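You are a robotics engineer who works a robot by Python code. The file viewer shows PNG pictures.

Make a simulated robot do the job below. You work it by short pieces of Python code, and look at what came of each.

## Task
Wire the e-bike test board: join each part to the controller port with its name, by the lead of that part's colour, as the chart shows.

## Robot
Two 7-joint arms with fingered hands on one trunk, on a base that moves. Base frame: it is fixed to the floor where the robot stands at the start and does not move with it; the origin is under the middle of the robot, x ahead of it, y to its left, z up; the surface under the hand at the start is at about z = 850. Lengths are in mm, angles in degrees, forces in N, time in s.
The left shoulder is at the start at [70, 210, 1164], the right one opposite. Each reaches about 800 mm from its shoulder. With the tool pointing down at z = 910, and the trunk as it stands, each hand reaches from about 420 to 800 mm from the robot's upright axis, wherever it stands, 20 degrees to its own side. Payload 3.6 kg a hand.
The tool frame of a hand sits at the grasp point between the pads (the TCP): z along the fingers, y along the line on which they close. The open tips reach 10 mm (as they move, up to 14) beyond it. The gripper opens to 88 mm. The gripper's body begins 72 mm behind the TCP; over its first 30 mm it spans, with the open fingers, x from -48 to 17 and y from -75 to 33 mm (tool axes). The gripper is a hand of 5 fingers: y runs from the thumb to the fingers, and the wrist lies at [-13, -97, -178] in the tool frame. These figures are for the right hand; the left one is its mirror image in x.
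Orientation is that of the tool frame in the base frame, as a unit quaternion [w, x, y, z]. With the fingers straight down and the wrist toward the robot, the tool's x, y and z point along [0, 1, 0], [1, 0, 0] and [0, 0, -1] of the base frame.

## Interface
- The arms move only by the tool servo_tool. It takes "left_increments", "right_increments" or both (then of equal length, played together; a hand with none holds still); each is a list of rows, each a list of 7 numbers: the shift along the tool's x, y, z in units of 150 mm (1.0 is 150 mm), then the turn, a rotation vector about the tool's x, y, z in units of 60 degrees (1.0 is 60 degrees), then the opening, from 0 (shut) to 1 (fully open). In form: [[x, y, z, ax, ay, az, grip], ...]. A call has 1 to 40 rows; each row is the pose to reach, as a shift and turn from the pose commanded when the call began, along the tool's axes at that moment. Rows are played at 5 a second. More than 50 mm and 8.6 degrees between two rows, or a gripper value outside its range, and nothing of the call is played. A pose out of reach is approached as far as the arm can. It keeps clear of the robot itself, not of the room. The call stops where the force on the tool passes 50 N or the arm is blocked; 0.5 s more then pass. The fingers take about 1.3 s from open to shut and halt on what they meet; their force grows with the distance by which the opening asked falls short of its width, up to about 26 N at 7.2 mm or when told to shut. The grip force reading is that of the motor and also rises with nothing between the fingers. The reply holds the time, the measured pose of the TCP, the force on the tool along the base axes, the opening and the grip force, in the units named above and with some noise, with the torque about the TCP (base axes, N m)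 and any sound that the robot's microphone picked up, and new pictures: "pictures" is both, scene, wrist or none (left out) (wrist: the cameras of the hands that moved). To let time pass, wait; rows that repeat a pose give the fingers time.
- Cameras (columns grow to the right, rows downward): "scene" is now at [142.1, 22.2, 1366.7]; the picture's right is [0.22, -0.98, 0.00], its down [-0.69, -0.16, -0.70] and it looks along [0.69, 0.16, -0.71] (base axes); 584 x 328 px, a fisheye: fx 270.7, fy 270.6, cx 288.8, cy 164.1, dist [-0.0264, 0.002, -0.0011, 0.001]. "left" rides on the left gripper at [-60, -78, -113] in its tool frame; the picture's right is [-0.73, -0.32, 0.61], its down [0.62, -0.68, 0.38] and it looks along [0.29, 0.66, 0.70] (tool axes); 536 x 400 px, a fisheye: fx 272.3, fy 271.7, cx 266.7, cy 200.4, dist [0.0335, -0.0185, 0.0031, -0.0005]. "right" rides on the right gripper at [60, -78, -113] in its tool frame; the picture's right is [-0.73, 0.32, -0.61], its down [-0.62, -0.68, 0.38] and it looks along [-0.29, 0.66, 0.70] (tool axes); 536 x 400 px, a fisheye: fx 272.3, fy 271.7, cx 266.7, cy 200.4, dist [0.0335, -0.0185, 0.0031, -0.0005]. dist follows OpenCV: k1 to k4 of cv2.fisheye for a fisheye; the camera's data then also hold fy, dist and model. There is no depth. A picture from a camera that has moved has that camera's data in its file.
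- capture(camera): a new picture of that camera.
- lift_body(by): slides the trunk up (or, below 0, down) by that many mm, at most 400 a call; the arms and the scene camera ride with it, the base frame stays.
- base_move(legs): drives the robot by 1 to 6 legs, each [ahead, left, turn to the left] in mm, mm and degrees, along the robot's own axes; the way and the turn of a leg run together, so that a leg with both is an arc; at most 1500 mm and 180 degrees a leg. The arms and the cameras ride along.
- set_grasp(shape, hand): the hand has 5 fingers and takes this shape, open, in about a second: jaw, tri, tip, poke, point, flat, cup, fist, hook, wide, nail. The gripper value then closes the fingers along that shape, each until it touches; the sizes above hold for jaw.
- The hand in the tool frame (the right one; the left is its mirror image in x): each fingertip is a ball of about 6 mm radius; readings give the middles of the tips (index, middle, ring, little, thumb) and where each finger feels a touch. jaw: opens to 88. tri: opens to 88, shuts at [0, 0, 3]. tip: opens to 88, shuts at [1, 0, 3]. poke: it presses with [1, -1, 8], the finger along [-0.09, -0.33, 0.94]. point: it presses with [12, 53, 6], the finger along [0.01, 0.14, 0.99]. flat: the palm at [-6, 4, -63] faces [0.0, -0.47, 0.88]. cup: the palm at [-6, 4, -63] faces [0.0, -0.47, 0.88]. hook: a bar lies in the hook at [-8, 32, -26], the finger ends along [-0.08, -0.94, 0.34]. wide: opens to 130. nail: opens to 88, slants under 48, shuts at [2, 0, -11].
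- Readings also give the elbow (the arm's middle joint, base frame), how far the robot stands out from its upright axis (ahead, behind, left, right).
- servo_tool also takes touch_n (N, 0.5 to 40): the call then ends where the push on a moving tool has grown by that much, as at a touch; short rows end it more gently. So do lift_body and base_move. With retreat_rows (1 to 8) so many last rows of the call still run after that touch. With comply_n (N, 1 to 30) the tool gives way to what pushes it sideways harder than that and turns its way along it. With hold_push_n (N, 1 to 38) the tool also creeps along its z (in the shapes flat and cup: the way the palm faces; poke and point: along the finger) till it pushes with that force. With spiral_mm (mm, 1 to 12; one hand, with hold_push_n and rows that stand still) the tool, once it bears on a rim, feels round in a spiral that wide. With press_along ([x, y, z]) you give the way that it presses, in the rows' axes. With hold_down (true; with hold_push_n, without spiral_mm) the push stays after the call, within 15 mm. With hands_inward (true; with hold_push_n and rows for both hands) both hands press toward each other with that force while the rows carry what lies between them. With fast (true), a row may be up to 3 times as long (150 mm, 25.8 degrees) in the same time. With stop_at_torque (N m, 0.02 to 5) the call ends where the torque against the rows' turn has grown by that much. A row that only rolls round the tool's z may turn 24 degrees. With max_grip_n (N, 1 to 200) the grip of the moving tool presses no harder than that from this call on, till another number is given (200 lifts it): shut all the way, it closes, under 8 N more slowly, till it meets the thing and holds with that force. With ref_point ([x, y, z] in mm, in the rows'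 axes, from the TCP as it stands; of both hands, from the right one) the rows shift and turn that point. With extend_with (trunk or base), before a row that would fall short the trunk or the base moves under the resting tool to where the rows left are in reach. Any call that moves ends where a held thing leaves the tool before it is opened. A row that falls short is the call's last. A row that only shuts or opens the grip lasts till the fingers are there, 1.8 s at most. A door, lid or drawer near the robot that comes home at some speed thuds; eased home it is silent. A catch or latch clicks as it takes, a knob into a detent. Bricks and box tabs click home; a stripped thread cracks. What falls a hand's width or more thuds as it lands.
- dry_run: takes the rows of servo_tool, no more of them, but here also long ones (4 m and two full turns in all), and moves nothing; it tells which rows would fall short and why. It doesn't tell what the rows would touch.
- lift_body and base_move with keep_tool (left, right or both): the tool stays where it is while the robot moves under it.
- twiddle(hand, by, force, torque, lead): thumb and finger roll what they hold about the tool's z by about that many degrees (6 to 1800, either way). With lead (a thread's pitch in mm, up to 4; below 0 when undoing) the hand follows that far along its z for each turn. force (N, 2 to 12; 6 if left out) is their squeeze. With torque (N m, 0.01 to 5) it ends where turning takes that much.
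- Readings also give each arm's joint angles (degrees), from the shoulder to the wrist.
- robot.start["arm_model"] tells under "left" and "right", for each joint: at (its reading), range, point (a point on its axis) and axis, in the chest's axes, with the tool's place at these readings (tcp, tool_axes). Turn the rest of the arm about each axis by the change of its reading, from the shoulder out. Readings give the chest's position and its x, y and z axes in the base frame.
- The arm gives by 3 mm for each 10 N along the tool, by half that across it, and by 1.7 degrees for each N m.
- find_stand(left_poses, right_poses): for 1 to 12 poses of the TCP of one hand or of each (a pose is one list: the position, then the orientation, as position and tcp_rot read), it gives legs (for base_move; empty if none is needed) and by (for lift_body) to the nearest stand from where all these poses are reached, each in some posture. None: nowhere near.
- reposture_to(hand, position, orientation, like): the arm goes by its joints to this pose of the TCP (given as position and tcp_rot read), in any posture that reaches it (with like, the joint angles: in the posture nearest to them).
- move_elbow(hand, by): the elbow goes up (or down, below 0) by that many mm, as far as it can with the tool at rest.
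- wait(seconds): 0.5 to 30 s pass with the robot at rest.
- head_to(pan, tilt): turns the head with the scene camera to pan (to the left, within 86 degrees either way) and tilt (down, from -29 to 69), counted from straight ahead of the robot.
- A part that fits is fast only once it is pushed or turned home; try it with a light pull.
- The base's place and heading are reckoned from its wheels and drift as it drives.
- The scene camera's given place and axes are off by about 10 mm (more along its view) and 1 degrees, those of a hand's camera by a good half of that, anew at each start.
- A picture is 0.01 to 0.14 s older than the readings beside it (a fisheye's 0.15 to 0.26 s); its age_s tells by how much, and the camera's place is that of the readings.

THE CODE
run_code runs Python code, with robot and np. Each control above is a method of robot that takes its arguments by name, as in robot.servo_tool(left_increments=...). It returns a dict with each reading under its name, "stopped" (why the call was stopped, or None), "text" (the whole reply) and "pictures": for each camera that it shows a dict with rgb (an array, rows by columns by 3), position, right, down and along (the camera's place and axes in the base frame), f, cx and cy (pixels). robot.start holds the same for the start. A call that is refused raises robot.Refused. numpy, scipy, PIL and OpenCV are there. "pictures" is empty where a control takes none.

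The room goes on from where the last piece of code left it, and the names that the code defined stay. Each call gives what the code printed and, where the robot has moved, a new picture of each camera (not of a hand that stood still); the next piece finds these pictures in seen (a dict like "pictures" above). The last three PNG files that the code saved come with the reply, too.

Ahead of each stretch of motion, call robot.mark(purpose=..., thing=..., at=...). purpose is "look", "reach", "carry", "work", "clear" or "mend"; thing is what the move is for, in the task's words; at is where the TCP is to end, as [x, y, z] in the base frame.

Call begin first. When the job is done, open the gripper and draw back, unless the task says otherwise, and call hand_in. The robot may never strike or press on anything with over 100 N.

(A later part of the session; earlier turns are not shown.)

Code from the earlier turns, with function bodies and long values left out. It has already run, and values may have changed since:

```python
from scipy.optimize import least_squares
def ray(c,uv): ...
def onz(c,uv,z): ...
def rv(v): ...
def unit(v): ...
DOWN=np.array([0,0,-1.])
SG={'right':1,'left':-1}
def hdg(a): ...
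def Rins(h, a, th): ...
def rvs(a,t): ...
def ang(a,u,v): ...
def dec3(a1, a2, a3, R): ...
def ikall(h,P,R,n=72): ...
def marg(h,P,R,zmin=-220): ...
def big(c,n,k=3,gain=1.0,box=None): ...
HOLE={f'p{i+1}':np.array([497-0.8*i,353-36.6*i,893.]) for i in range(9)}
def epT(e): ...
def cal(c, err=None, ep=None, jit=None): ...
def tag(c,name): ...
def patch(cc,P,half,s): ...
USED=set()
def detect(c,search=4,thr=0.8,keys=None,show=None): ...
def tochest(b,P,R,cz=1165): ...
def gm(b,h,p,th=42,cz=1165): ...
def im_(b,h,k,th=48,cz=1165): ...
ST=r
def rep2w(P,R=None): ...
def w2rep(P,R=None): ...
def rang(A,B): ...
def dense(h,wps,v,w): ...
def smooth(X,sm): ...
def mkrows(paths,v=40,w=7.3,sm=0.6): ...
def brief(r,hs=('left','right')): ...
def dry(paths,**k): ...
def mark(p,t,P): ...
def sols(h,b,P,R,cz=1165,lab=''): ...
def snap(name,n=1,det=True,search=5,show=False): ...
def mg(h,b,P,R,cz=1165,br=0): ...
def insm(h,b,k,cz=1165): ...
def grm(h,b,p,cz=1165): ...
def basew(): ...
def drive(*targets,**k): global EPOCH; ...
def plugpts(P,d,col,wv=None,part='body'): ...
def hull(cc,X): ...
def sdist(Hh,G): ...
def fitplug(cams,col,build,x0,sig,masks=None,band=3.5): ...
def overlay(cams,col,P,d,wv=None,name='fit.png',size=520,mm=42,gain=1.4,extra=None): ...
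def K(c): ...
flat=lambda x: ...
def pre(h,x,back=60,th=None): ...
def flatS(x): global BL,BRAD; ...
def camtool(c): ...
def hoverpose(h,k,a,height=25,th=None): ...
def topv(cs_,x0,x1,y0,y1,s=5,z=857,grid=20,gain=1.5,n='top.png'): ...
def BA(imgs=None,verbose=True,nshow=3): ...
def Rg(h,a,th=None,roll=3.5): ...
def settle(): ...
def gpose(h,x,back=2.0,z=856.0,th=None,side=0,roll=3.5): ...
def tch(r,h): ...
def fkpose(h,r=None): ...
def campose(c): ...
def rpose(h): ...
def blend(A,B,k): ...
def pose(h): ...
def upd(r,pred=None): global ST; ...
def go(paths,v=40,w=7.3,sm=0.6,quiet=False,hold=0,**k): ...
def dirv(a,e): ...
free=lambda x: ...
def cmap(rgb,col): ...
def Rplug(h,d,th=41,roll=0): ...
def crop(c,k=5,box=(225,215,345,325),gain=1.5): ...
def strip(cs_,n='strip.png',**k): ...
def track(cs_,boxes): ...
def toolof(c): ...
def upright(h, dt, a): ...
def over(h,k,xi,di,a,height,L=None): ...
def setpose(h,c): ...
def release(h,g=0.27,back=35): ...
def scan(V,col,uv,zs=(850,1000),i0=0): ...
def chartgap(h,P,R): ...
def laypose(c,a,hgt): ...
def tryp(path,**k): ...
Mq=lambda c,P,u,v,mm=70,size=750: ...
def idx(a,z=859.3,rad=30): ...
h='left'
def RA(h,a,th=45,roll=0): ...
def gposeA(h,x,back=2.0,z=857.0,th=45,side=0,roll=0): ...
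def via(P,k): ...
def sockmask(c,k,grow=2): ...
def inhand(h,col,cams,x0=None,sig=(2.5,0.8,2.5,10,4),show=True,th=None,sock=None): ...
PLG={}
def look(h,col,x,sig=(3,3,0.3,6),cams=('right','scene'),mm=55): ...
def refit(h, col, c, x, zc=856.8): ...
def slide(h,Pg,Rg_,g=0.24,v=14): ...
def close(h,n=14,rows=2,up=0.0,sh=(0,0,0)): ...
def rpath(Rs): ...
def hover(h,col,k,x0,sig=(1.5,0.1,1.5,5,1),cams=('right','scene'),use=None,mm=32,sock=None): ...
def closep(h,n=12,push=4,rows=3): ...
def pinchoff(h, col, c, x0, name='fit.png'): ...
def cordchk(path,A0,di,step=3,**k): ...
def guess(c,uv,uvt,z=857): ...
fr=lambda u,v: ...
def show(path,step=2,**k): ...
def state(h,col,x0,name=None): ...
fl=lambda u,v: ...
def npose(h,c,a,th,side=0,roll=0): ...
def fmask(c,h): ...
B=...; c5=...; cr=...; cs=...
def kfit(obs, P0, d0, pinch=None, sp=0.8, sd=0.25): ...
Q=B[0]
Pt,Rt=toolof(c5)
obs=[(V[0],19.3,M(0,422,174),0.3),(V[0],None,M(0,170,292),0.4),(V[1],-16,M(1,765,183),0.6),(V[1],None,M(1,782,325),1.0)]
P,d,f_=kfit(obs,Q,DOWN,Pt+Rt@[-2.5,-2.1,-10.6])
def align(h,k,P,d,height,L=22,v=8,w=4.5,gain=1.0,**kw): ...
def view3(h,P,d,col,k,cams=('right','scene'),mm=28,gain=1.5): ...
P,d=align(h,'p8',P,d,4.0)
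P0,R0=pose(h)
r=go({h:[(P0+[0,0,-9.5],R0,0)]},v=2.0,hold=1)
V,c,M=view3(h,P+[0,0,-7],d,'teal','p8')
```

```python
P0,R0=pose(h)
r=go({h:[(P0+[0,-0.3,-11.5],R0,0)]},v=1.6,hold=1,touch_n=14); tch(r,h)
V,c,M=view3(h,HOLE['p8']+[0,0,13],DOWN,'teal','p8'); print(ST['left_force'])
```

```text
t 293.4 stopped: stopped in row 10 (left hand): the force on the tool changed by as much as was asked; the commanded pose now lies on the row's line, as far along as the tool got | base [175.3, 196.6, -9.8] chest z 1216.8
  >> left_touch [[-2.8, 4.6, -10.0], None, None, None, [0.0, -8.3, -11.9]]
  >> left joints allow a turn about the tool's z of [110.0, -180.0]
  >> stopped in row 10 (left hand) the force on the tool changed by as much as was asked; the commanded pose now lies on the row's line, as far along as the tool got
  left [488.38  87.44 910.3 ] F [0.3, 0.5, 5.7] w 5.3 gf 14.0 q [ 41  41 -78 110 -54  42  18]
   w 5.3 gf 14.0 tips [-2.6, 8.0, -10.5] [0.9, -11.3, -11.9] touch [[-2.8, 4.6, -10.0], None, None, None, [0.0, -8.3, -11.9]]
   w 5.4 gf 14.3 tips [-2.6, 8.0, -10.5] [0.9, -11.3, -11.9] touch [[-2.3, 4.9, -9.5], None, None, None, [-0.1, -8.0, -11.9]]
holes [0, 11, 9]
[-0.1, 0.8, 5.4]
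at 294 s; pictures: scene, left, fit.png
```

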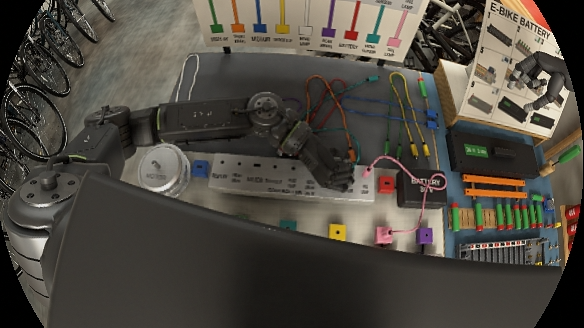

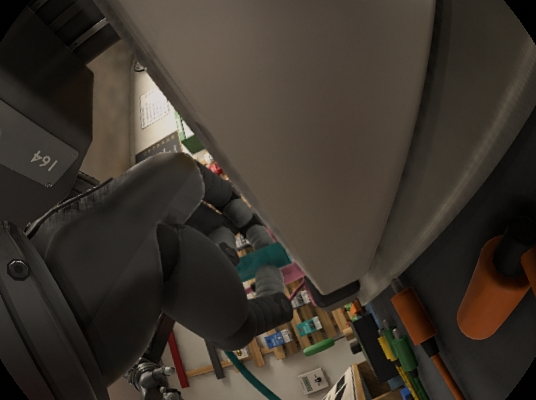

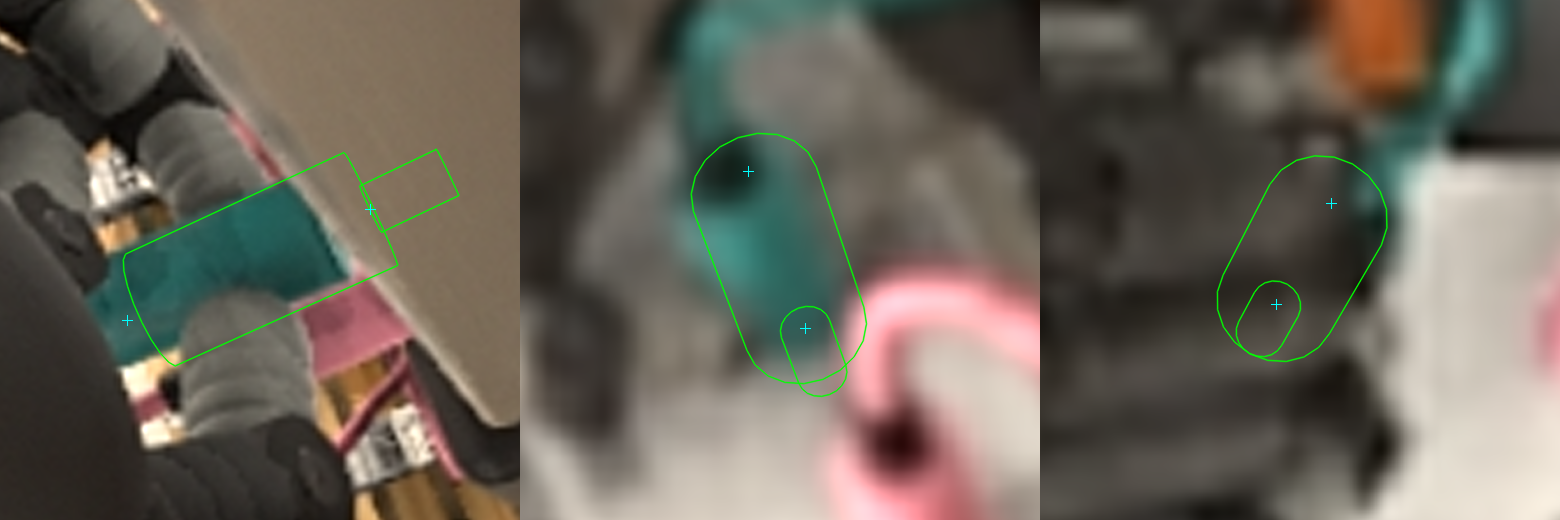

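```python
print(ST['text'][:1500])
P0,R0=pose(h); print(P0); print(R0)
for nm,p in [('cam',[-60,-78,-113]),('mcp',[-20,25,-65]),('thenar',[-20,-30,-70]),('pinch',[-2,-2,-10.5]),('flange',[-27,-50,-140])]: print(nm,P0+R0@p)
```

```text
time: 293.9
left_position: [485.6, 84.8, 910.3]
left_tcp_rot: [0.391, 0.625, -0.523, 0.428]
left_force: [-0.1, 0.8, 5.4]
left_mean force: [-0.48, 1.07, 5.76]
left_moment: [0.09, -0.02, 0.0]
left_gripper_width: 5.4
left_grasp_force: 14.3
left_shape: nail
left_fingertips: [[-2.6, 8.0, -10.5], [7.4, -2.0, -48.6], [21.3, -4.0, -55.4], [31.4, -3.7, -58.8], [0.9, -11.3, -11.9]]
left_touch: [[-2.3, 4.9, -9.5], -, -, -, [-0.1, -8.0, -11.9]]
left_joint angles: [41.2, 40.5, -78.2, 110.0, -53.8, 42.0, 17.8]
left_elbow: [480.3, 537.4, 1031.7]
right_position: [523.2, -143.4, 1164.1]
right_tcp_rot: [-0.179, 0.519, 0.829, 0.107]
right_force: [-0.6, -0.1, 0.0]
right_mean force: [0.15, -0.08, -0.17]
right_moment: [-0.03, -0.03, 0.02]
right_gripper_width: 29.9
right_grasp_force: 0.0
right_shape: tip
right_fingertips: [[-0.6, 21.0, 3.4], [-7.8, -3.1, -39.0], [-20.8, -6.9, -45.8], [-31.1, -7.2, -51.3], [0.7, -21.9, 3.2]]
right_joint angles: [43.8, 79.1, -18.3, 115.3, -64.4, 79.8, -172.4]
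right_elbow: [216.9, -329.8, 1187.1]
trunk travel left (down, up): [-754.0, 186.0]
robot x, y, heading: [175.3, 196.6, -9.8]
stands out: [463.0, 267.0, 454.0, 581.0]
chest position: [176.5, 195.7, 1217.0]
chest axes: [[0.9849, -0.1731, -0.0015], [0.1731, 0.9849, 0.0006], [0.0014, -0.0008, 1.0]]
head pan, tilt: [12.8, 68.7]
[488.45  87.32 910.3 ]
[[ 0.09 -0.99  0.13]
 [-0.32 -0.15 -0.94]
 [ 0.94  0.04 -0.33]]
cam [545.56 223.99 887.7 ]
mcp [453.56 150.72 913.8 ]
thenar [507.23 163.73 913.23]
pinch [488.88  98.08 911.78]
flange [517.28 234.47 928.84]
at 294 s; pictures: none, as the robot has not moved
```

```python
Pt,Rt=toolof(c); print(Pt-pose(h)[0])
obs=[(V[0],13,M(0,322,227),0.5),(V[0],None,M(0,120,315),0.5),(V[1],-16,M(1,730,172),0.4),(V[1],None,M(1,795,320),1.0)]
P,d,f_=kfit(obs,HOLE['p8']+[0,0,18],DOWN,HOLE['p8']+[0,0,-2],sp=0.3); print(P-HOLE['p8'],d,f_)
X=onz(V[1],M(1,730,172),HOLE['p8'][2]+34)[0]; print('tail by right cam',X-HOLE['p8'])
X=onz(V[1],Mq(V[1],HOLE['p8']+[0,0,13],895-520,440,28,520),HOLE['p9'][2]+29.5)[0]; print('pink tail by right cam',X-HOLE['p9'])
```

```text
[-0.32 -0.42  0.35]
[-1.26 -1.69 18.49] [ 0.06  0.08 -0.99] [ 0.  -0.4  0.3 -0.1  0.  -0.2  0.1 -0.  -0.  -0.4  0.2 -0.   0. ]
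tail by right cam [-2.17 -2.72 34.  ]
pink tail by right cam [ 0.25 -0.13 29.5 ]
at 294 s; pictures: none, as the robot has not moved
```

```python
def swivel(h,P0,R0,ang,pc):
    # wrist rises (ang>0) about the closing axis through the pinch
    c=P0+R0@pc
    for s in (1,-1):
        R=R0@rv([0,s*np.radians(ang),0])
        if (R[2,2]<R0[2,2])==(ang>0): return c-R@pc,R
P0,R0=pose(h); pc=np.array([-1.2,-1.7,-10.8])
P1,R1=swivel(h,P0,R0,11,pc); P1=P1+[1.8,1.9,-0.8]
r=go({h:[(P1,R1,0)]},v=3,w=2.5,touch_n=12); tch(r,h)
V,c,M=view3(h,HOLE['p8']+[0,0,18],DOWN,'teal','p8'); print(ST['left_force'],ST['left_moment'])
```

```text
t 295.6 stopped: None | base [175.3, 196.6, -9.8] chest z 1217.0
  >> left_touch [[-2.5, 5.2, -9.7], None, None, None, [-1.2, -7.7, -12.1]]
  >> left joints allow a turn about the tool's z of [140.0, -180.0]
  left [490.52  88.83 907.22] F [-1.8, -1.3, 9.5] w 5.5 gf 14.0 q [ 51  40 -85 112 -61  41  35]
   w 5.5 gf 14.0 tips [-2.6, 8.0, -10.5] [-0.6, -10.9, -11.6] touch [[-2.5, 5.2, -9.7], None, None, None, [-1.2, -7.7, -12.1]]
   w 5.5 gf 14.0 tips [-2.6, 8.0, -10.5] [-1.0, -12.7, -12.0] touch [[-4.2, 5.0, -10.1], None, None, None, [-1.1, -8.0, -11.4]]
holes [0, 11, 10]
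[-1.5, -0.9, 9.0] [0.1, 0.02, 0.01]
at 296 s; pictures: scene, left, fit.png
```

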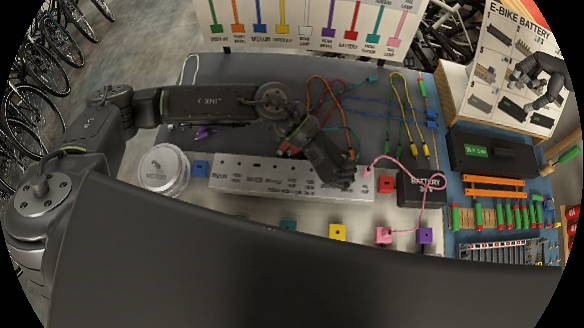

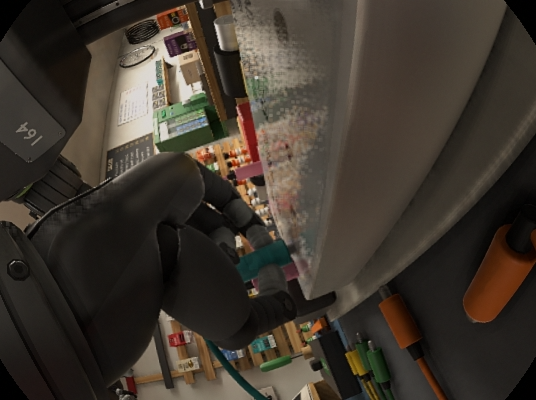

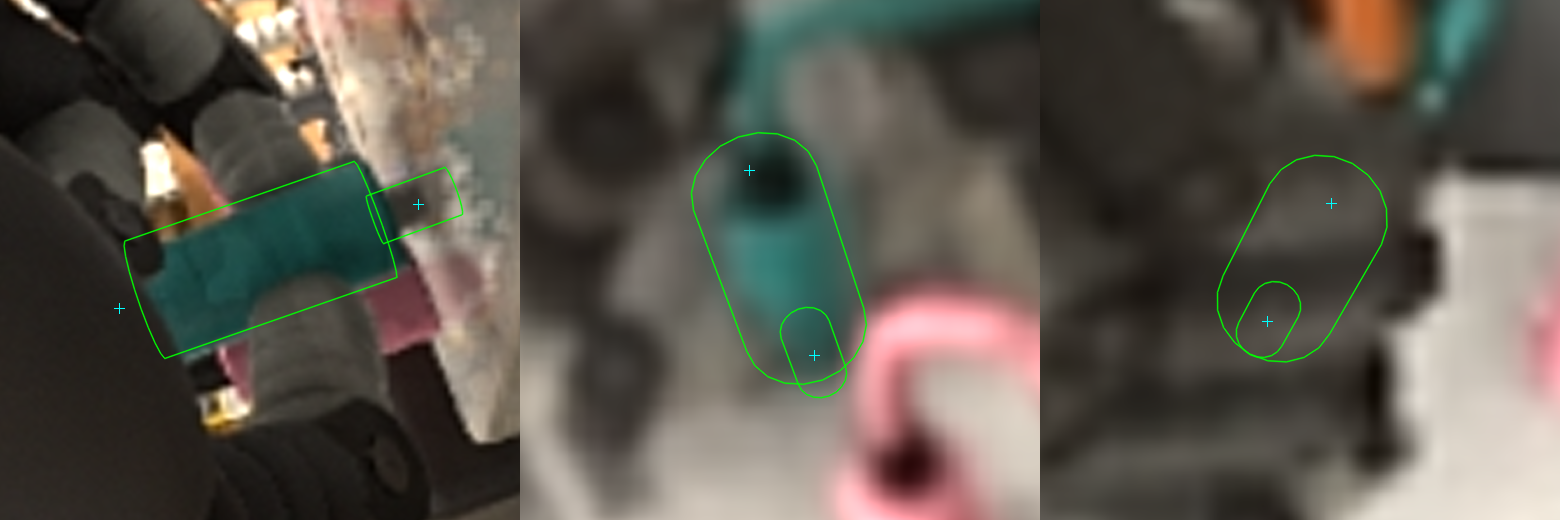

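```python
P0,R0=pose(h)
r=go({h:[(P0+[-0.8,-0.5,-6.5],R0,0)]},v=1.3,hold=1,touch_n=12); tch(r,h)
V,c,M=view3(h,HOLE['p8']+[0,0,13],DOWN,'teal','p8'); print(ST['left_force'],ST['left_moment'])
```

```text
t 298.3 stopped: None | base [175.3, 196.6, -9.8] chest z 1216.7
  >> left_touch [[-3.2, 5.3, -9.9], None, None, None, [-1.7, -7.2, -10.9]]
  >> left joints allow a turn about the tool's z of [130.0, -180.0]
  >> heard snap
  left [490.    87.22 901.37] F [-0.9, -0.7, 14.5] w 6.4 gf 13.9 q [ 50  40 -85 111 -61  41  34]
   w 6.4 gf 13.9 tips [-2.6, 8.0, -10.5] [-1.0, -10.6, -12.0] touch [[-3.2, 5.3, -9.9], None, None, None, [-1.7, -7.2, -10.9]]
   w 6.5 gf 14.6 tips [-2.6, 8.0, -10.5] [-1.0, -10.6, -12.0] touch [[-3.2, 5.6, -10.2], None, None, None, [-1.0, -7.7, -10.5]]
holes [0, 11, 9]
[-0.6, -0.7, 14.7] [0.14, 0.0, 0.04]
at 299 s; pictures: scene, left, fit.png
```

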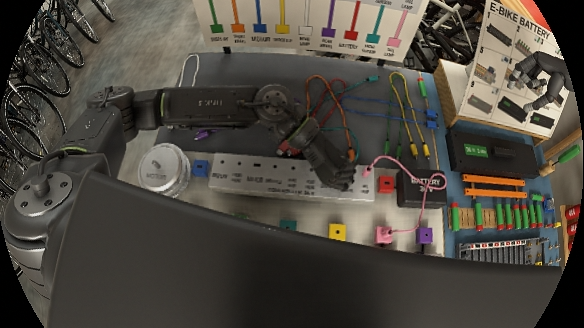

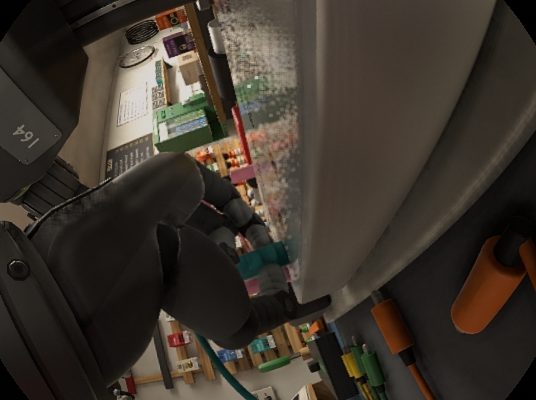

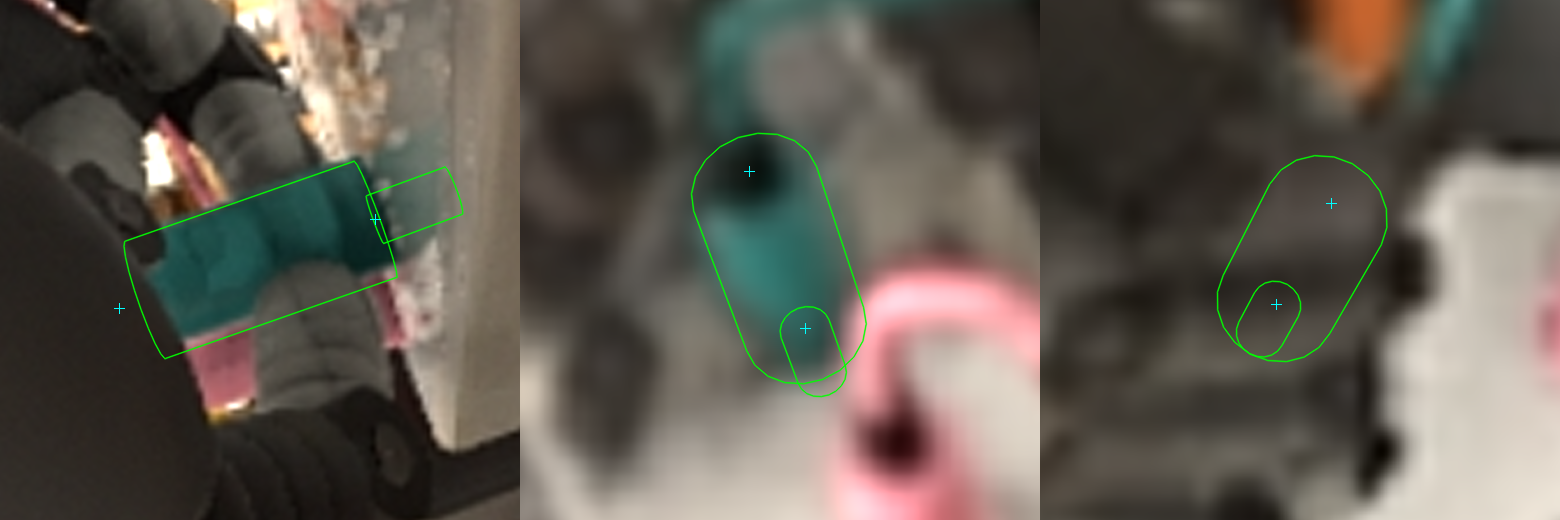

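```python
USED.add('p8') if isinstance(USED,set) else USED.append('p8')
r=release(h,g=0.28)
P0,R0=pose(h)
R1=blend((P0,R0),(P0,Rg(h,185,22,0)),0.3)[1]
path={h:[(P0-R0[:,2]*28+[0,0,-4],R0,0.28),(P0+[-4,62,35],R0,0.28),(np.array([510,175,975.]),R1,0.27)]}
if tryp(path,v=25):
    r=go(path,v=25); settle()
    cl=snap(h,3); cr=snap('right',6); cs=snap('scene',6); BA(verbose=False)
    big(cr,'r.png',4,1.3,box=(60,90,330,300)); big(cl,'l.png',2,1.5)
```

```text
w 24.8 gf 0.1 tips [-2.0, 18.5, -10.7] [-1.6, -19.2, -12.0] touch [None, [11.5, 1.7, -20.7], None, None, None]
   F [-0.3, 3.2, 0.8] None
10 rows every row is in reach
t 303.2 stopped: None | base [175.3, 196.6, -9.8] chest z 1218.4
  >> left joints allow a turn about the tool's z of [150.0, -80.0]
  left [510.84 175.06 974.79] F [0.1, 0.6, -1.1] w 24.7 gf 0.1 q [ 63  58 -86 127 -58  39  75]
at 304 s; pictures: scene, left, r.png, l.png
```

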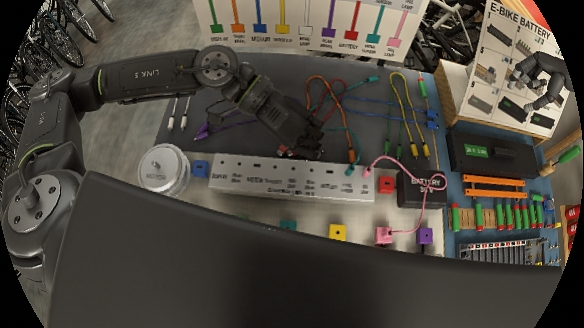

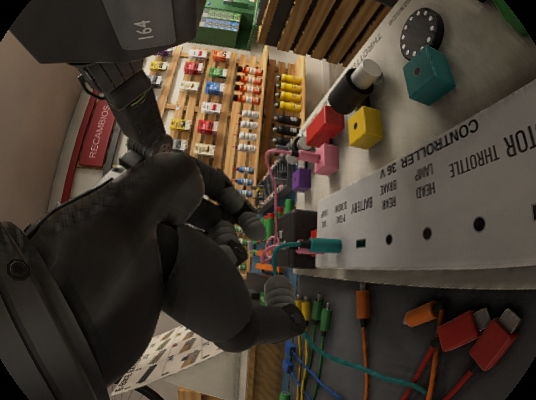

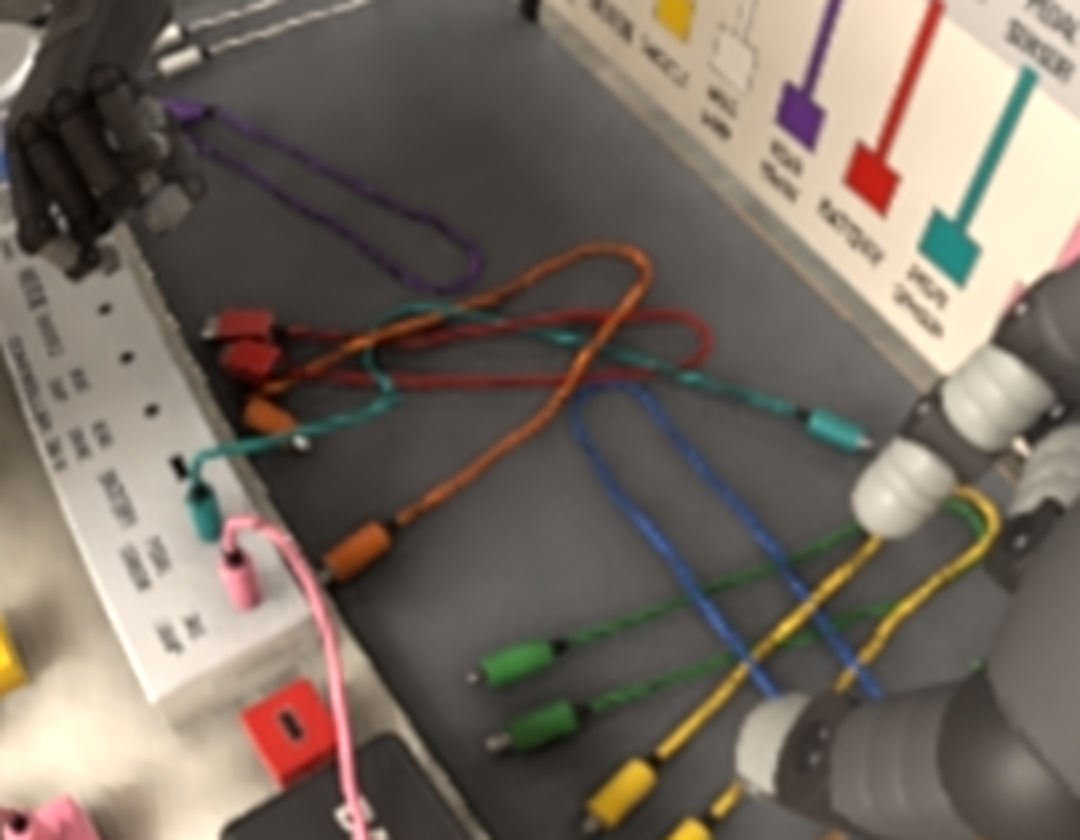

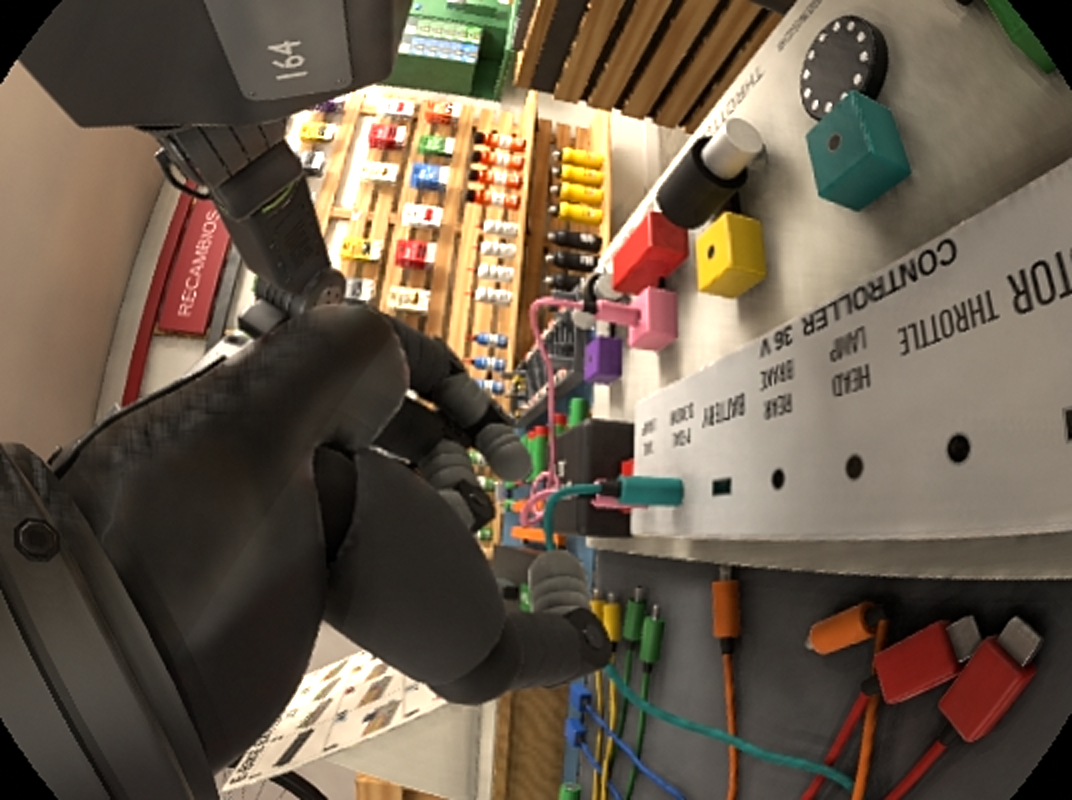

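```python
big(cl,'l.png',8,2.0,box=(390,295,536,390))
topv([cl],515,615,135,255,s=7,z=859,grid=10,gain=2.0)
```

```text
at 304 s; pictures: l.png, top.png
```

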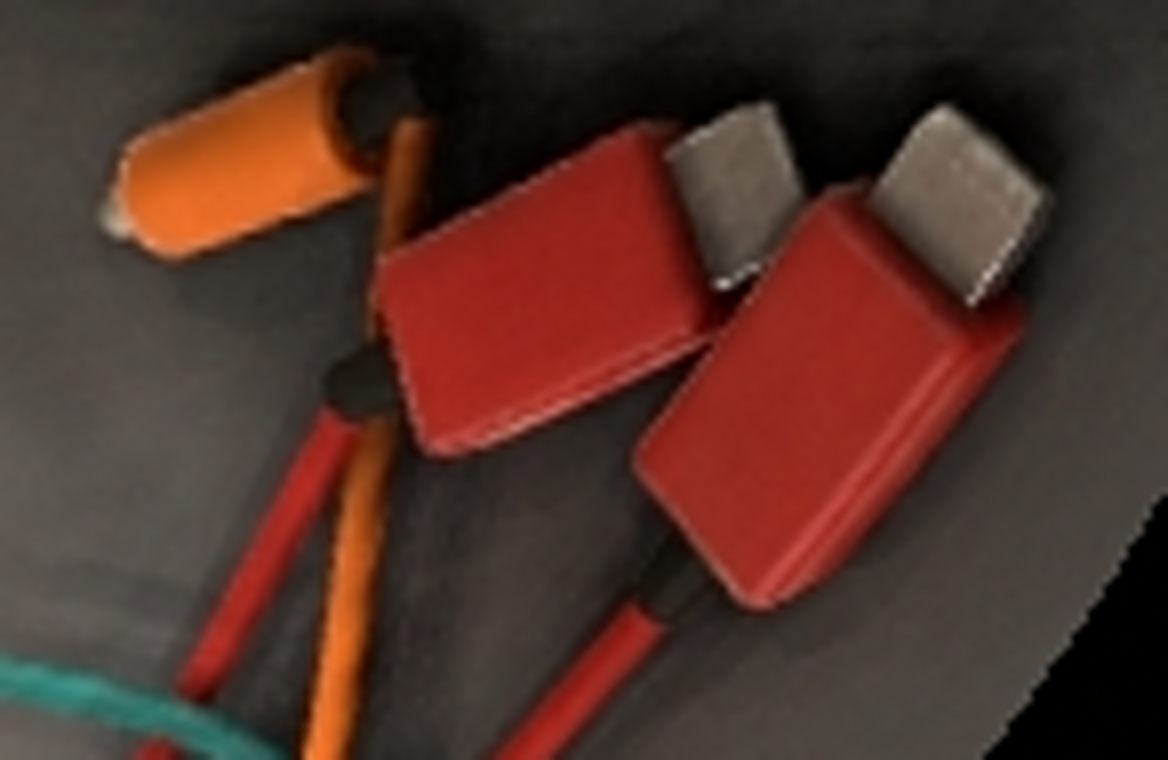

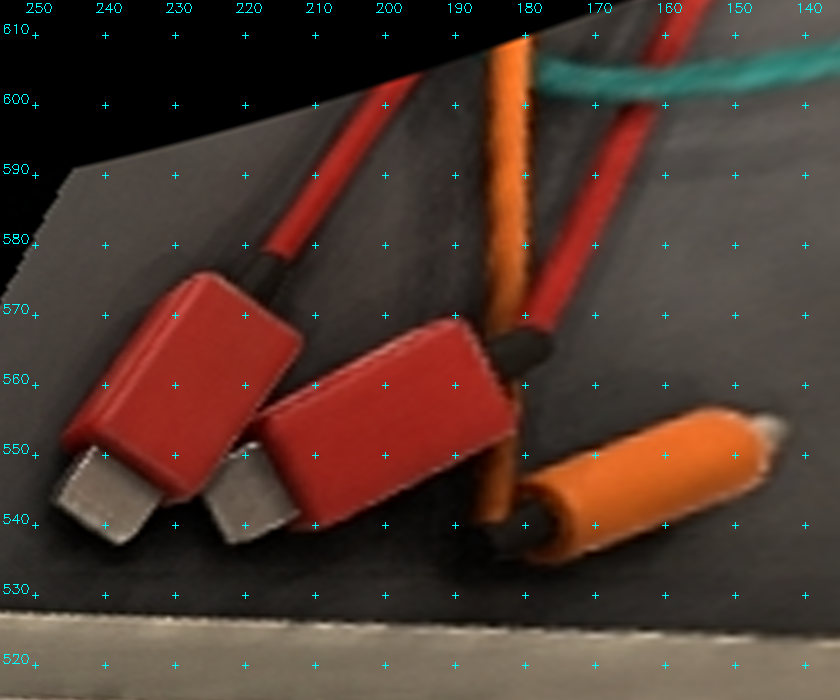

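```python
k_=K(cl); f8=lambda u,v:[390+u/8-0.44,295+v/8-0.44]
for top,bot in [((975,340),(1024,318)),((772,606),(838,566))]:
    b=onz(k_,f8(*bot),850.6)[0]; zs=np.arange(852,868,0.1); e=[np.linalg.norm(onz(k_,f8(*top),z)[0][:2]-b[:2]) for z in zs]; print(b,zs[np.argmin(e)]-850.3,min(e))
C=[onz(k_,f8(*p),860.5)[0] for p in [(822,192),(975,340),(772,610),(633,465)]]; print([round(np.linalg.norm(C[i]-C[i-1]),1) for i in range(4)])
def nB(h,a,p=23):  # plug upright, pitch p in the hand, fingers heading a
    return Rins(h,a,90-p)
NP=np.array([2.4,-1.6,-10.8])
def tcp(h,c,R): return np.array(c,float)-R@(NP*[SG[h],1,1])
def mG(h,b,p,cz,th=22): R=Rg(h,p[2],th,0); return mg(h,b,tcp(h,[p[0],p[1],857],R),R,cz,0)
def mI(h,b,k,a,cz,p=23): R=nB(h,a,p); return min(mg(h,b,tcp(h,HOLE[k]+[0,0,z],R),R,cz,0) for z in (13,35))
import itertools
for cz in (1220,1300):
  for b in [(179,200,-10),(120,200,-10),(60,200,-10),(60,300,-10),(100,300,-25),(20,250,0),(100,100,0)]:
    print(cz,b,'gO2 %d gT2 %d gR1 %d'%tuple(mG('left',b,p,cz) for p in [(545,79,177),(770,-5,300),(560,225,150)]),'| orange',[round(mI('left',b,'orange',a,cz)) for a in (-50,-30,-10,10)],'| teal',[round(mI('left',b,'teal',a,cz)) for a in (-70,-30,-10,10)],'| p7',round(mI('left',b,'p7',-2,cz)),'red',round(mI('left',b,'red',-2,cz)),'p2',round(mI('left',b,'p2',-85,cz)))
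```

```text
[553.94 242.27 850.6 ] 8.500000000001592 0.16085315708119843
[574.69 228.2  850.6 ] 10.400000000002024 0.4290259299925806
[np.float64(27.5), np.float64(17.5), np.float64(26.5), np.float64(17.9)]
1220 (179, 200, -10) gO2 41 gT2 -98 gR1 23 | orange [20, 22, 16, 1] | teal [-97, -99, -99, -97] | p7 -97 red -97 p2 22
1220 (120, 200, -10) gO2 37 gT2 -99 gR1 19 | orange [19, 24, 16, 8] | teal [11, -99, -99, -97] | p7 -97 red -1 p2 16
1220 (60, 200, -10) gO2 30 gT2 -99 gR1 7 | orange [18, 28, 18, 9] | teal [20, -97, -97, -97] | p7 17 red 11 p2 9
1220 (60, 300, -10) gO2 -99 gT2 -99 gR1 -98 | orange [-8, 14, 6, -99] | teal [25, 10, -97, -97] | p7 12 red -98 p2 20
1220 (100, 300, -25) gO2 39 gT2 -99 gR1 22 | orange [18, 12, 6, -3] | teal [10, -97, -97, -97] | p7 -7 red -2 p2 29
1220 (20, 250, 0) gO2 -99 gT2 -99 gR1 -99 | orange [25, -3, -11, -1] | teal [36, 16, 13, -97] | p7 28 red -98 p2 2
1220 (100, 100, 0) gO2 29 gT2 -99 gR1 7 | orange [1, 16, 29, 22] | teal [21, -97, -99, -99] | p7 9 red 13 p2 -2
1300 (179, 200, -10) gO2 40 gT2 -99 gR1 26 | orange [2, -2, -7, 8] | teal [-97, -97, -97, -97] | p7 -97 red -97 p2 23
1300 (120, 200, -10) gO2 35 gT2 -99 gR1 18 | orange [-5, 0, -8, -5] | teal [25, -97, -97, -97] | p7 -97 red 19 p2 16
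1300 (60, 200, -10) gO2 -98 gT2 -99 gR1 -99 | orange [1, 10, -6, 17] | teal [34, -97, -97, -97] | p7 30 red 30 p2 7
1300 (60, 300, -10) gO2 -99 gT2 -99 gR1 -99 | orange [35, 12, 21, 14] | teal [38, 25, -97, -97] | p7 29 red -98 p2 16
1300 (100, 300, -25) gO2 37 gT2 -99 gR1 22 | orange [16, -10, 14, 6] | teal [24, -97, -97, -97] | p7 12 red 15 p2 28
1300 (20, 250, 0) gO2 -99 gT2 -99 gR1 -99 | orange [24, 41, 31, 23] | teal [43, 30, 27, -97] | p7 38 red -98 p2 -5
1300 (100, 100, 0) gO2 28 gT2 -99 gR1 3 | orange [0, -7, 10, -6] | teal [35, -97, -97, -97] | p7 23 red 33 p2 -3
at 304 s; pictures: none, as the robot has not moved
```

```python
V=[K(cr),K(cl),K(cs)]; fr4=lambda u,v:[60+u/4-0.375,90+v/4-0.375]
for u,v in [(205,458),(250,445),(320,428),(360,415),(390,402),(378,375)]:
    X,s=scan([V[0],V[2]],'teal',fr4(u,v),zs=(851,970)); print(np.round(X),round(s,3),end='; ')
x,e=fitplug([K(cl),K(cr)],'orange',flat,PLG['orange',1],(3,3,0.02,8)); print(x,e)
def npose(h,c,a,th,side=0,roll=0):
    R=Rg(h,a,th,roll); return np.array(c,float)+side*R[:,1]-R@(NP*[SG[h],1,1]),R
P0,R0=pose(h); c_=np.r_[x[:2],856.0]-2*hdg(x[3]); Pg,Rg_=npose(h,c_,x[3],21)
F_,tot=rpath([R0,Rg_]); print(tot)
path={h:[(np.array([545,110,985.]),F_(0.55),0.27),(np.array([565,38,955.]),Rg_,0.27),(Pg+[16,-42,35],Rg_,0.265),(Pg+[6,-6,21],Rg_,0.265),(Pg+[3,0,18],Rg_,0.265)]}
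ok=tryp(path,v=28); show(path,3,v=28)
```

```text
[495.  90. 954.] 0.13; [512.  87. 952.] 0.065; [542.  87. 942.] 0.085; [562.  93. 930.] 0.096; [583. 108. 908.] 0.07; [582. 115. 920.] 0.037; [544.99  78.37 856.85 183.26] 0.1776329901431093
76.97205632190868
18 rows every row is in reach
[515 169 976] chart 239 cam [ 522  314 1012] wr [ 572  320 1098] lf [ 521  156 1018] m 18
[532 136 981] chart 226 cam [ 518  270 1046] wr [ 585  275 1118] lf [ 552  117 1017] m 22
[548  99 980] chart 206 cam [ 524  213 1074] wr [ 604  222 1131] lf [ 582   79 1006] m 30
[561  54 962] chart 183 cam [ 537  141 1081] wr [ 626  161 1121] lf [605  38 975] m 40
[562  36 901] chart 172 cam [ 542  113 1028] wr [ 632  137 1063] lf [609  23 910] m 41
[549  75 864] chart 184 cam [529 152 991] wr [ 619  176 1025] lf [596  62 872] m 41
[548  77 863] chart 185 cam [529 154 990] wr [ 618  178 1025] lf [595  63 872] m 41
at 304 s; pictures: scene
```

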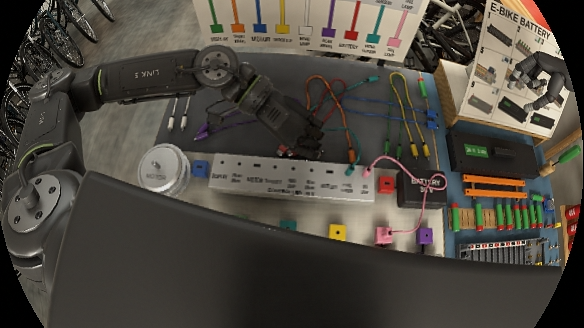

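```python
path={h:[(np.array([545,110,985.]),F_(0.55),0.27),(np.array([563,28,968.]),Rg_,0.26),(np.array([563,18,925.]),Rg_,0.26),(Pg+[14,-57,36],Rg_,0.26),(Pg+[6,-10,22],Rg_,0.265),(Pg+[3,0,18],Rg_,0.265)]}
def hoverfit(h,col,x,zc=856.8,cam2='right',mm=50):
    settle(); c=snap(h,2); o=snap(cam2,4); BA(verbose=False); Pt,Rt=toolof(c); dP=pose(h)[0]-Pt
    x2,e=fitplug([K(c)],col,flat,np.array([x[0],x[1],zc-dP[2]*0.7,x[3]]),(3,3,0.01,6),masks=[fmask(c,h)])
    y=x2.copy(); y[:2]+=dP[:2]*0.7; y[2]=zc; print('fit',x2,'e %.2f'%e,'->',y,'was',x,'dP',dP)
    overlay([K(c),K(o)],col,*flat(x2),mm=mm,size=480,gain=1.6); return y,c,o
if tryp(path,v=28):
    mark('reach','orange lead, first plug',Pg)
    r=go(path,v=26,sm=0.5); y,cl,cr=hoverfit(h,'orange',x,mm=70)
```

```text
19 rows every row is in reach
t 307.9 stopped: None | base [175.3, 196.6, -9.8] chest z 1220.7
  >> left joints allow a turn about the tool's z of [70.0, 0.0]
  left [548.13  76.38 863.04] F [0.0, -0.2, -1.1] w 24.7 gf 0.0 q [  79   23 -112   96  -72   30  166]
fit [543.73  79.04 857.96 187.59] e 0.12 -> [544.88  78.72 856.8  187.59] was [544.99  78.37 856.85 183.26] dP [ 1.63 -0.46 -1.65]
at 308 s; pictures: scene, left, fit.png
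```

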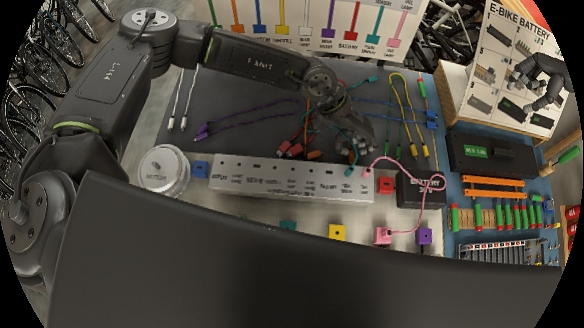

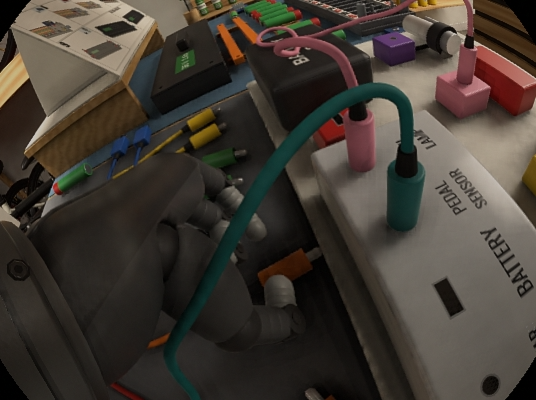

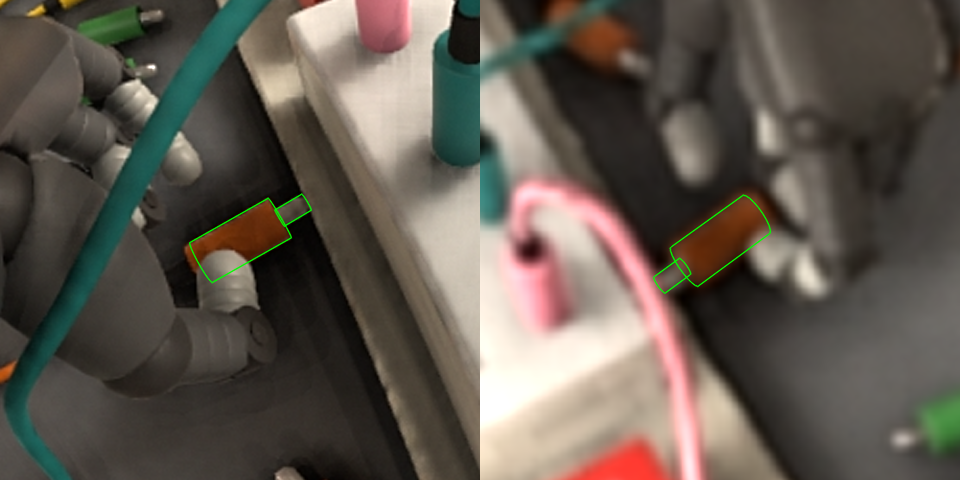

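```python
def pick(h,y,a,th,back=2.0,g=0.26,n=14,zs=850.3,side=0,roll=0,push=3.5):
    Pg,Rg_=npose(h,np.r_[y[:2],zs+4.0]-back*hdg(y[3]),a,th,side,roll)
    r=go({h:[(Pg+[0,0,7],Rg_,g),(Pg,Rg_,g)]},v=5,sm=0.3,touch_n=2.5,quiet=True); print('  down:',(r['stopped'] or '')[:22],'pinch z %.1f'%(pose(h)[0]+Rg_@(NP*[SG[h],1,1]))[2],'F',r[h+'_force'],'touch',r.get(h+'_touch'))
    return Pg,Rg_
def grab(h,col,th,n=14,push=3.5):
    r=closep(h,n=n,push=push,rows=2); r=settle(); c=snap(h,2,det=False)
    T=[t for t in (r.get(h+'_touch') or []) if t is not None]; F2=np.array([r[h+'_fingertips'][0],r[h+'_fingertips'][4]]); pc=F2.mean(0)
    xi,di,B,e=inhand(h,col,[c],x0=[pc[0]+SG[h]*1.5,pc[1]+0.3,pc[2]+0.7,th,0],sig=(2,0.02,2,0.3,3),show=False); out=np.array([abs(di[2])*-np.sign(di[0]),0,abs(di[0])])
    print('  xi',xi,'out %.1f along %.1f'%((xi[:3]-pc)@out,(xi[:3]-pc)@di),'w',r[h+'_gripper_width'],'touch',T)
    overlay([K(c)],col,*B,mm=28,gain=1.6,size=400); return xi,di
Pg,Rg_=pick(h,y,184,21)
xi,di=grab(h,'orange',21)
P0,R0=pose(h); Pe,Re=over(h,'p2',xi,di,-95,14); F_,tot=rpath([R0,Re]); print(tot)
path={h:[(P0+[8,-6,20],R0,0),(np.array([580,55,930.]),R0,0),(np.array([600,80,995.]),F_(0.1),0),(np.array([650,220,985.]),F_(0.45),0),(np.array([640,345,960.]),F_(0.8),0),(np.array([560,330,945.]),Re,0),(Pe+[6,2,5],Re,0),(Pe,Re,0)]}
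ok=tryp(path,v=28,w=6); show(path,4,v=28,w=6)
```

```text
t 310.2 stopped: stopped in row 5 (left hand): the force on the tool changed by as much as was asked; the commanded pose now lies on the row's line, as far along as the tool got | base [175.3, 196.6, -9.8] chest z 1220.7
  >> left_touch [[2.3, 13.7, -4.9], None, None, None, None]
  >> left joints allow a turn about the tool's z of [70.0, 0.0]
  >> stopped in row 5 (left hand) the force on the tool changed by as much as was asked; the commanded pose now lies on the row's line, as far along as the tool got
  left [545.3   76.52 846.5 ] F [0.0, 0.2, 0.3] w 22.4 gf 0.0 q [  77   23 -113   95  -73   28  165]
  down: stopped in row 5 (left pinch z 857.4 F [0.0, 0.2, 0.3] touch [[2.3, 13.7, -4.9], None, None, None, None]
   w 8.3 gf 6.3 tips [-6.2, 6.8, -11.8] [-2.3, -11.8, -12.5] touch [[-6.3, 3.6, -10.0], None, None, None, [-2.3, -8.9, -11.3]]
   F [1.7, -1.3, 1.5] None [545.7   77.22 844.3 ] t 311.6
  xi [ -2.52  -2.06 -11.39  15.19  -8.19] out 0.1 along -0.5 w 6.5 touch [[-4.0, 4.4, -9.4], [-0.9, -9.2, -11.1]]
122.29814664283987
30 rows left hand would fall short: row 22, 23, 24, 25, 26 (row 22: joint 6 at its end (1 is at the shoulder); short by 7.0 mm and 4.0 degrees; another posture of the arm reaches the last pose; with extend_wi
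[561  67 882] chart 174 cam [ 540  144 1009] wr [ 630  169 1043] lf [608  54 890] m 41
[596  76 981] chart 150 cam [ 572  168 1097] wr [ 660  189 1137] lf [640  61 995] m 41
[625 149 990] chart 131 cam [ 601  272 1072] wr [ 681  287 1127] lf [ 659  132 1018] m 35
[649 226 983] chart 104 cam [ 640  370 1026] wr [ 709  385 1095] lf [ 670  214 1022] m 22
[644 297 970] chart 95 cam [662 445 974] wr [ 717  466 1053] lf [ 652  294 1013] m 6
[616 340 955] chart 101 cam [669 478 930] wr [ 710  510 1014] lf [613 350 999] m -7
[530 318 942] chart 166 cam [610 439 903] wr [643 481 986] lf [522 338 981] m -1
[493 304 933] chart 202 cam [573 425 894] wr [606 467 978] lf [485 324 973] m 5
at 313 s; pictures: scene, left, fit.png
```

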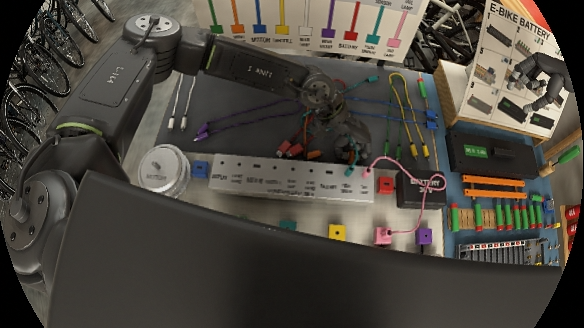

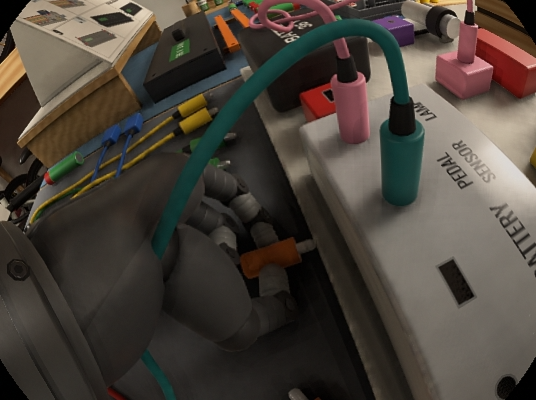

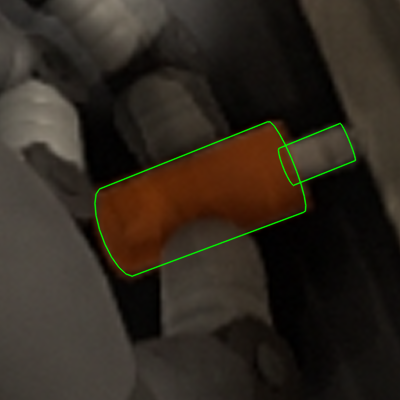

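```python
xi=np.array([-2.8,-2.06,-11.2,20,-4.]); di=np.array([-np.cos(np.radians(20)),np.sin(np.radians(-4)),np.sin(np.radians(20))]); di=unit(di)
Pe,Re=over(h,'p2',xi,di,-80,14); F_,tot=rpath([R0,Re]); print(tot)
path={h:[(P0+[8,-8,20],R0,0),(np.array([578,45,925.]),R0,0),(np.array([600,70,995.]),F_(0.1),0),(np.array([655,220,985.]),F_(0.4),0),(np.array([645,345,965.]),F_(0.68),0),(np.array([560,330,948.]),F_(0.9),0),(Pe+[6,2,5],Re,0),(Pe,Re,0)]}
if tryp(path,v=28,w=6):
    mark('carry','orange lead, plug to the FRONT BRAKE port',Pe)
    r=go(path,v=28,w=6); tch(r,h)
    if not r['stopped']:
        Pt,Rt=pose(h); V,c,M=view3(h,Pt+Rt@xi[:3],Rt@di,'orange','p2')
        big(V[1],'r.png',4,1.3,box=(50,60,330,300))
```

```text
114.40029106963904
27 rows every row is in reach
t 318.9 stopped: None | base [175.3, 196.6, -9.8] chest z 1219.5
  >> left_touch [[-2.4, 3.9, -9.7], None, None, None, [-2.1, -8.9, -11.3]]
  >> left joints allow a turn about the tool's z of [80.0, -190.0]
  left [496.11 303.83 932.89] F [-0.2, -0.3, 0.5] w 5.2 gf 6.6 q [ 33  77 -72 116 -29  61  -9]
   w 5.2 gf 6.6 tips [-2.9, 7.4, -9.4] [-0.9, -12.6, -11.5] touch [[-2.4, 3.9, -9.7], None, None, None, [-2.1, -8.9, -11.3]]
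   w 5.2 gf 6.6 tips [-2.9, 7.4, -9.4] [-0.9, -12.6, -11.5] touch [[-3.6, 3.4, -10.4], None, None, None, [-2.1, -8.7, -11.1]]
holes [0, 12, 8]
at 320 s; pictures: scene, left, fit.png, r.png
```

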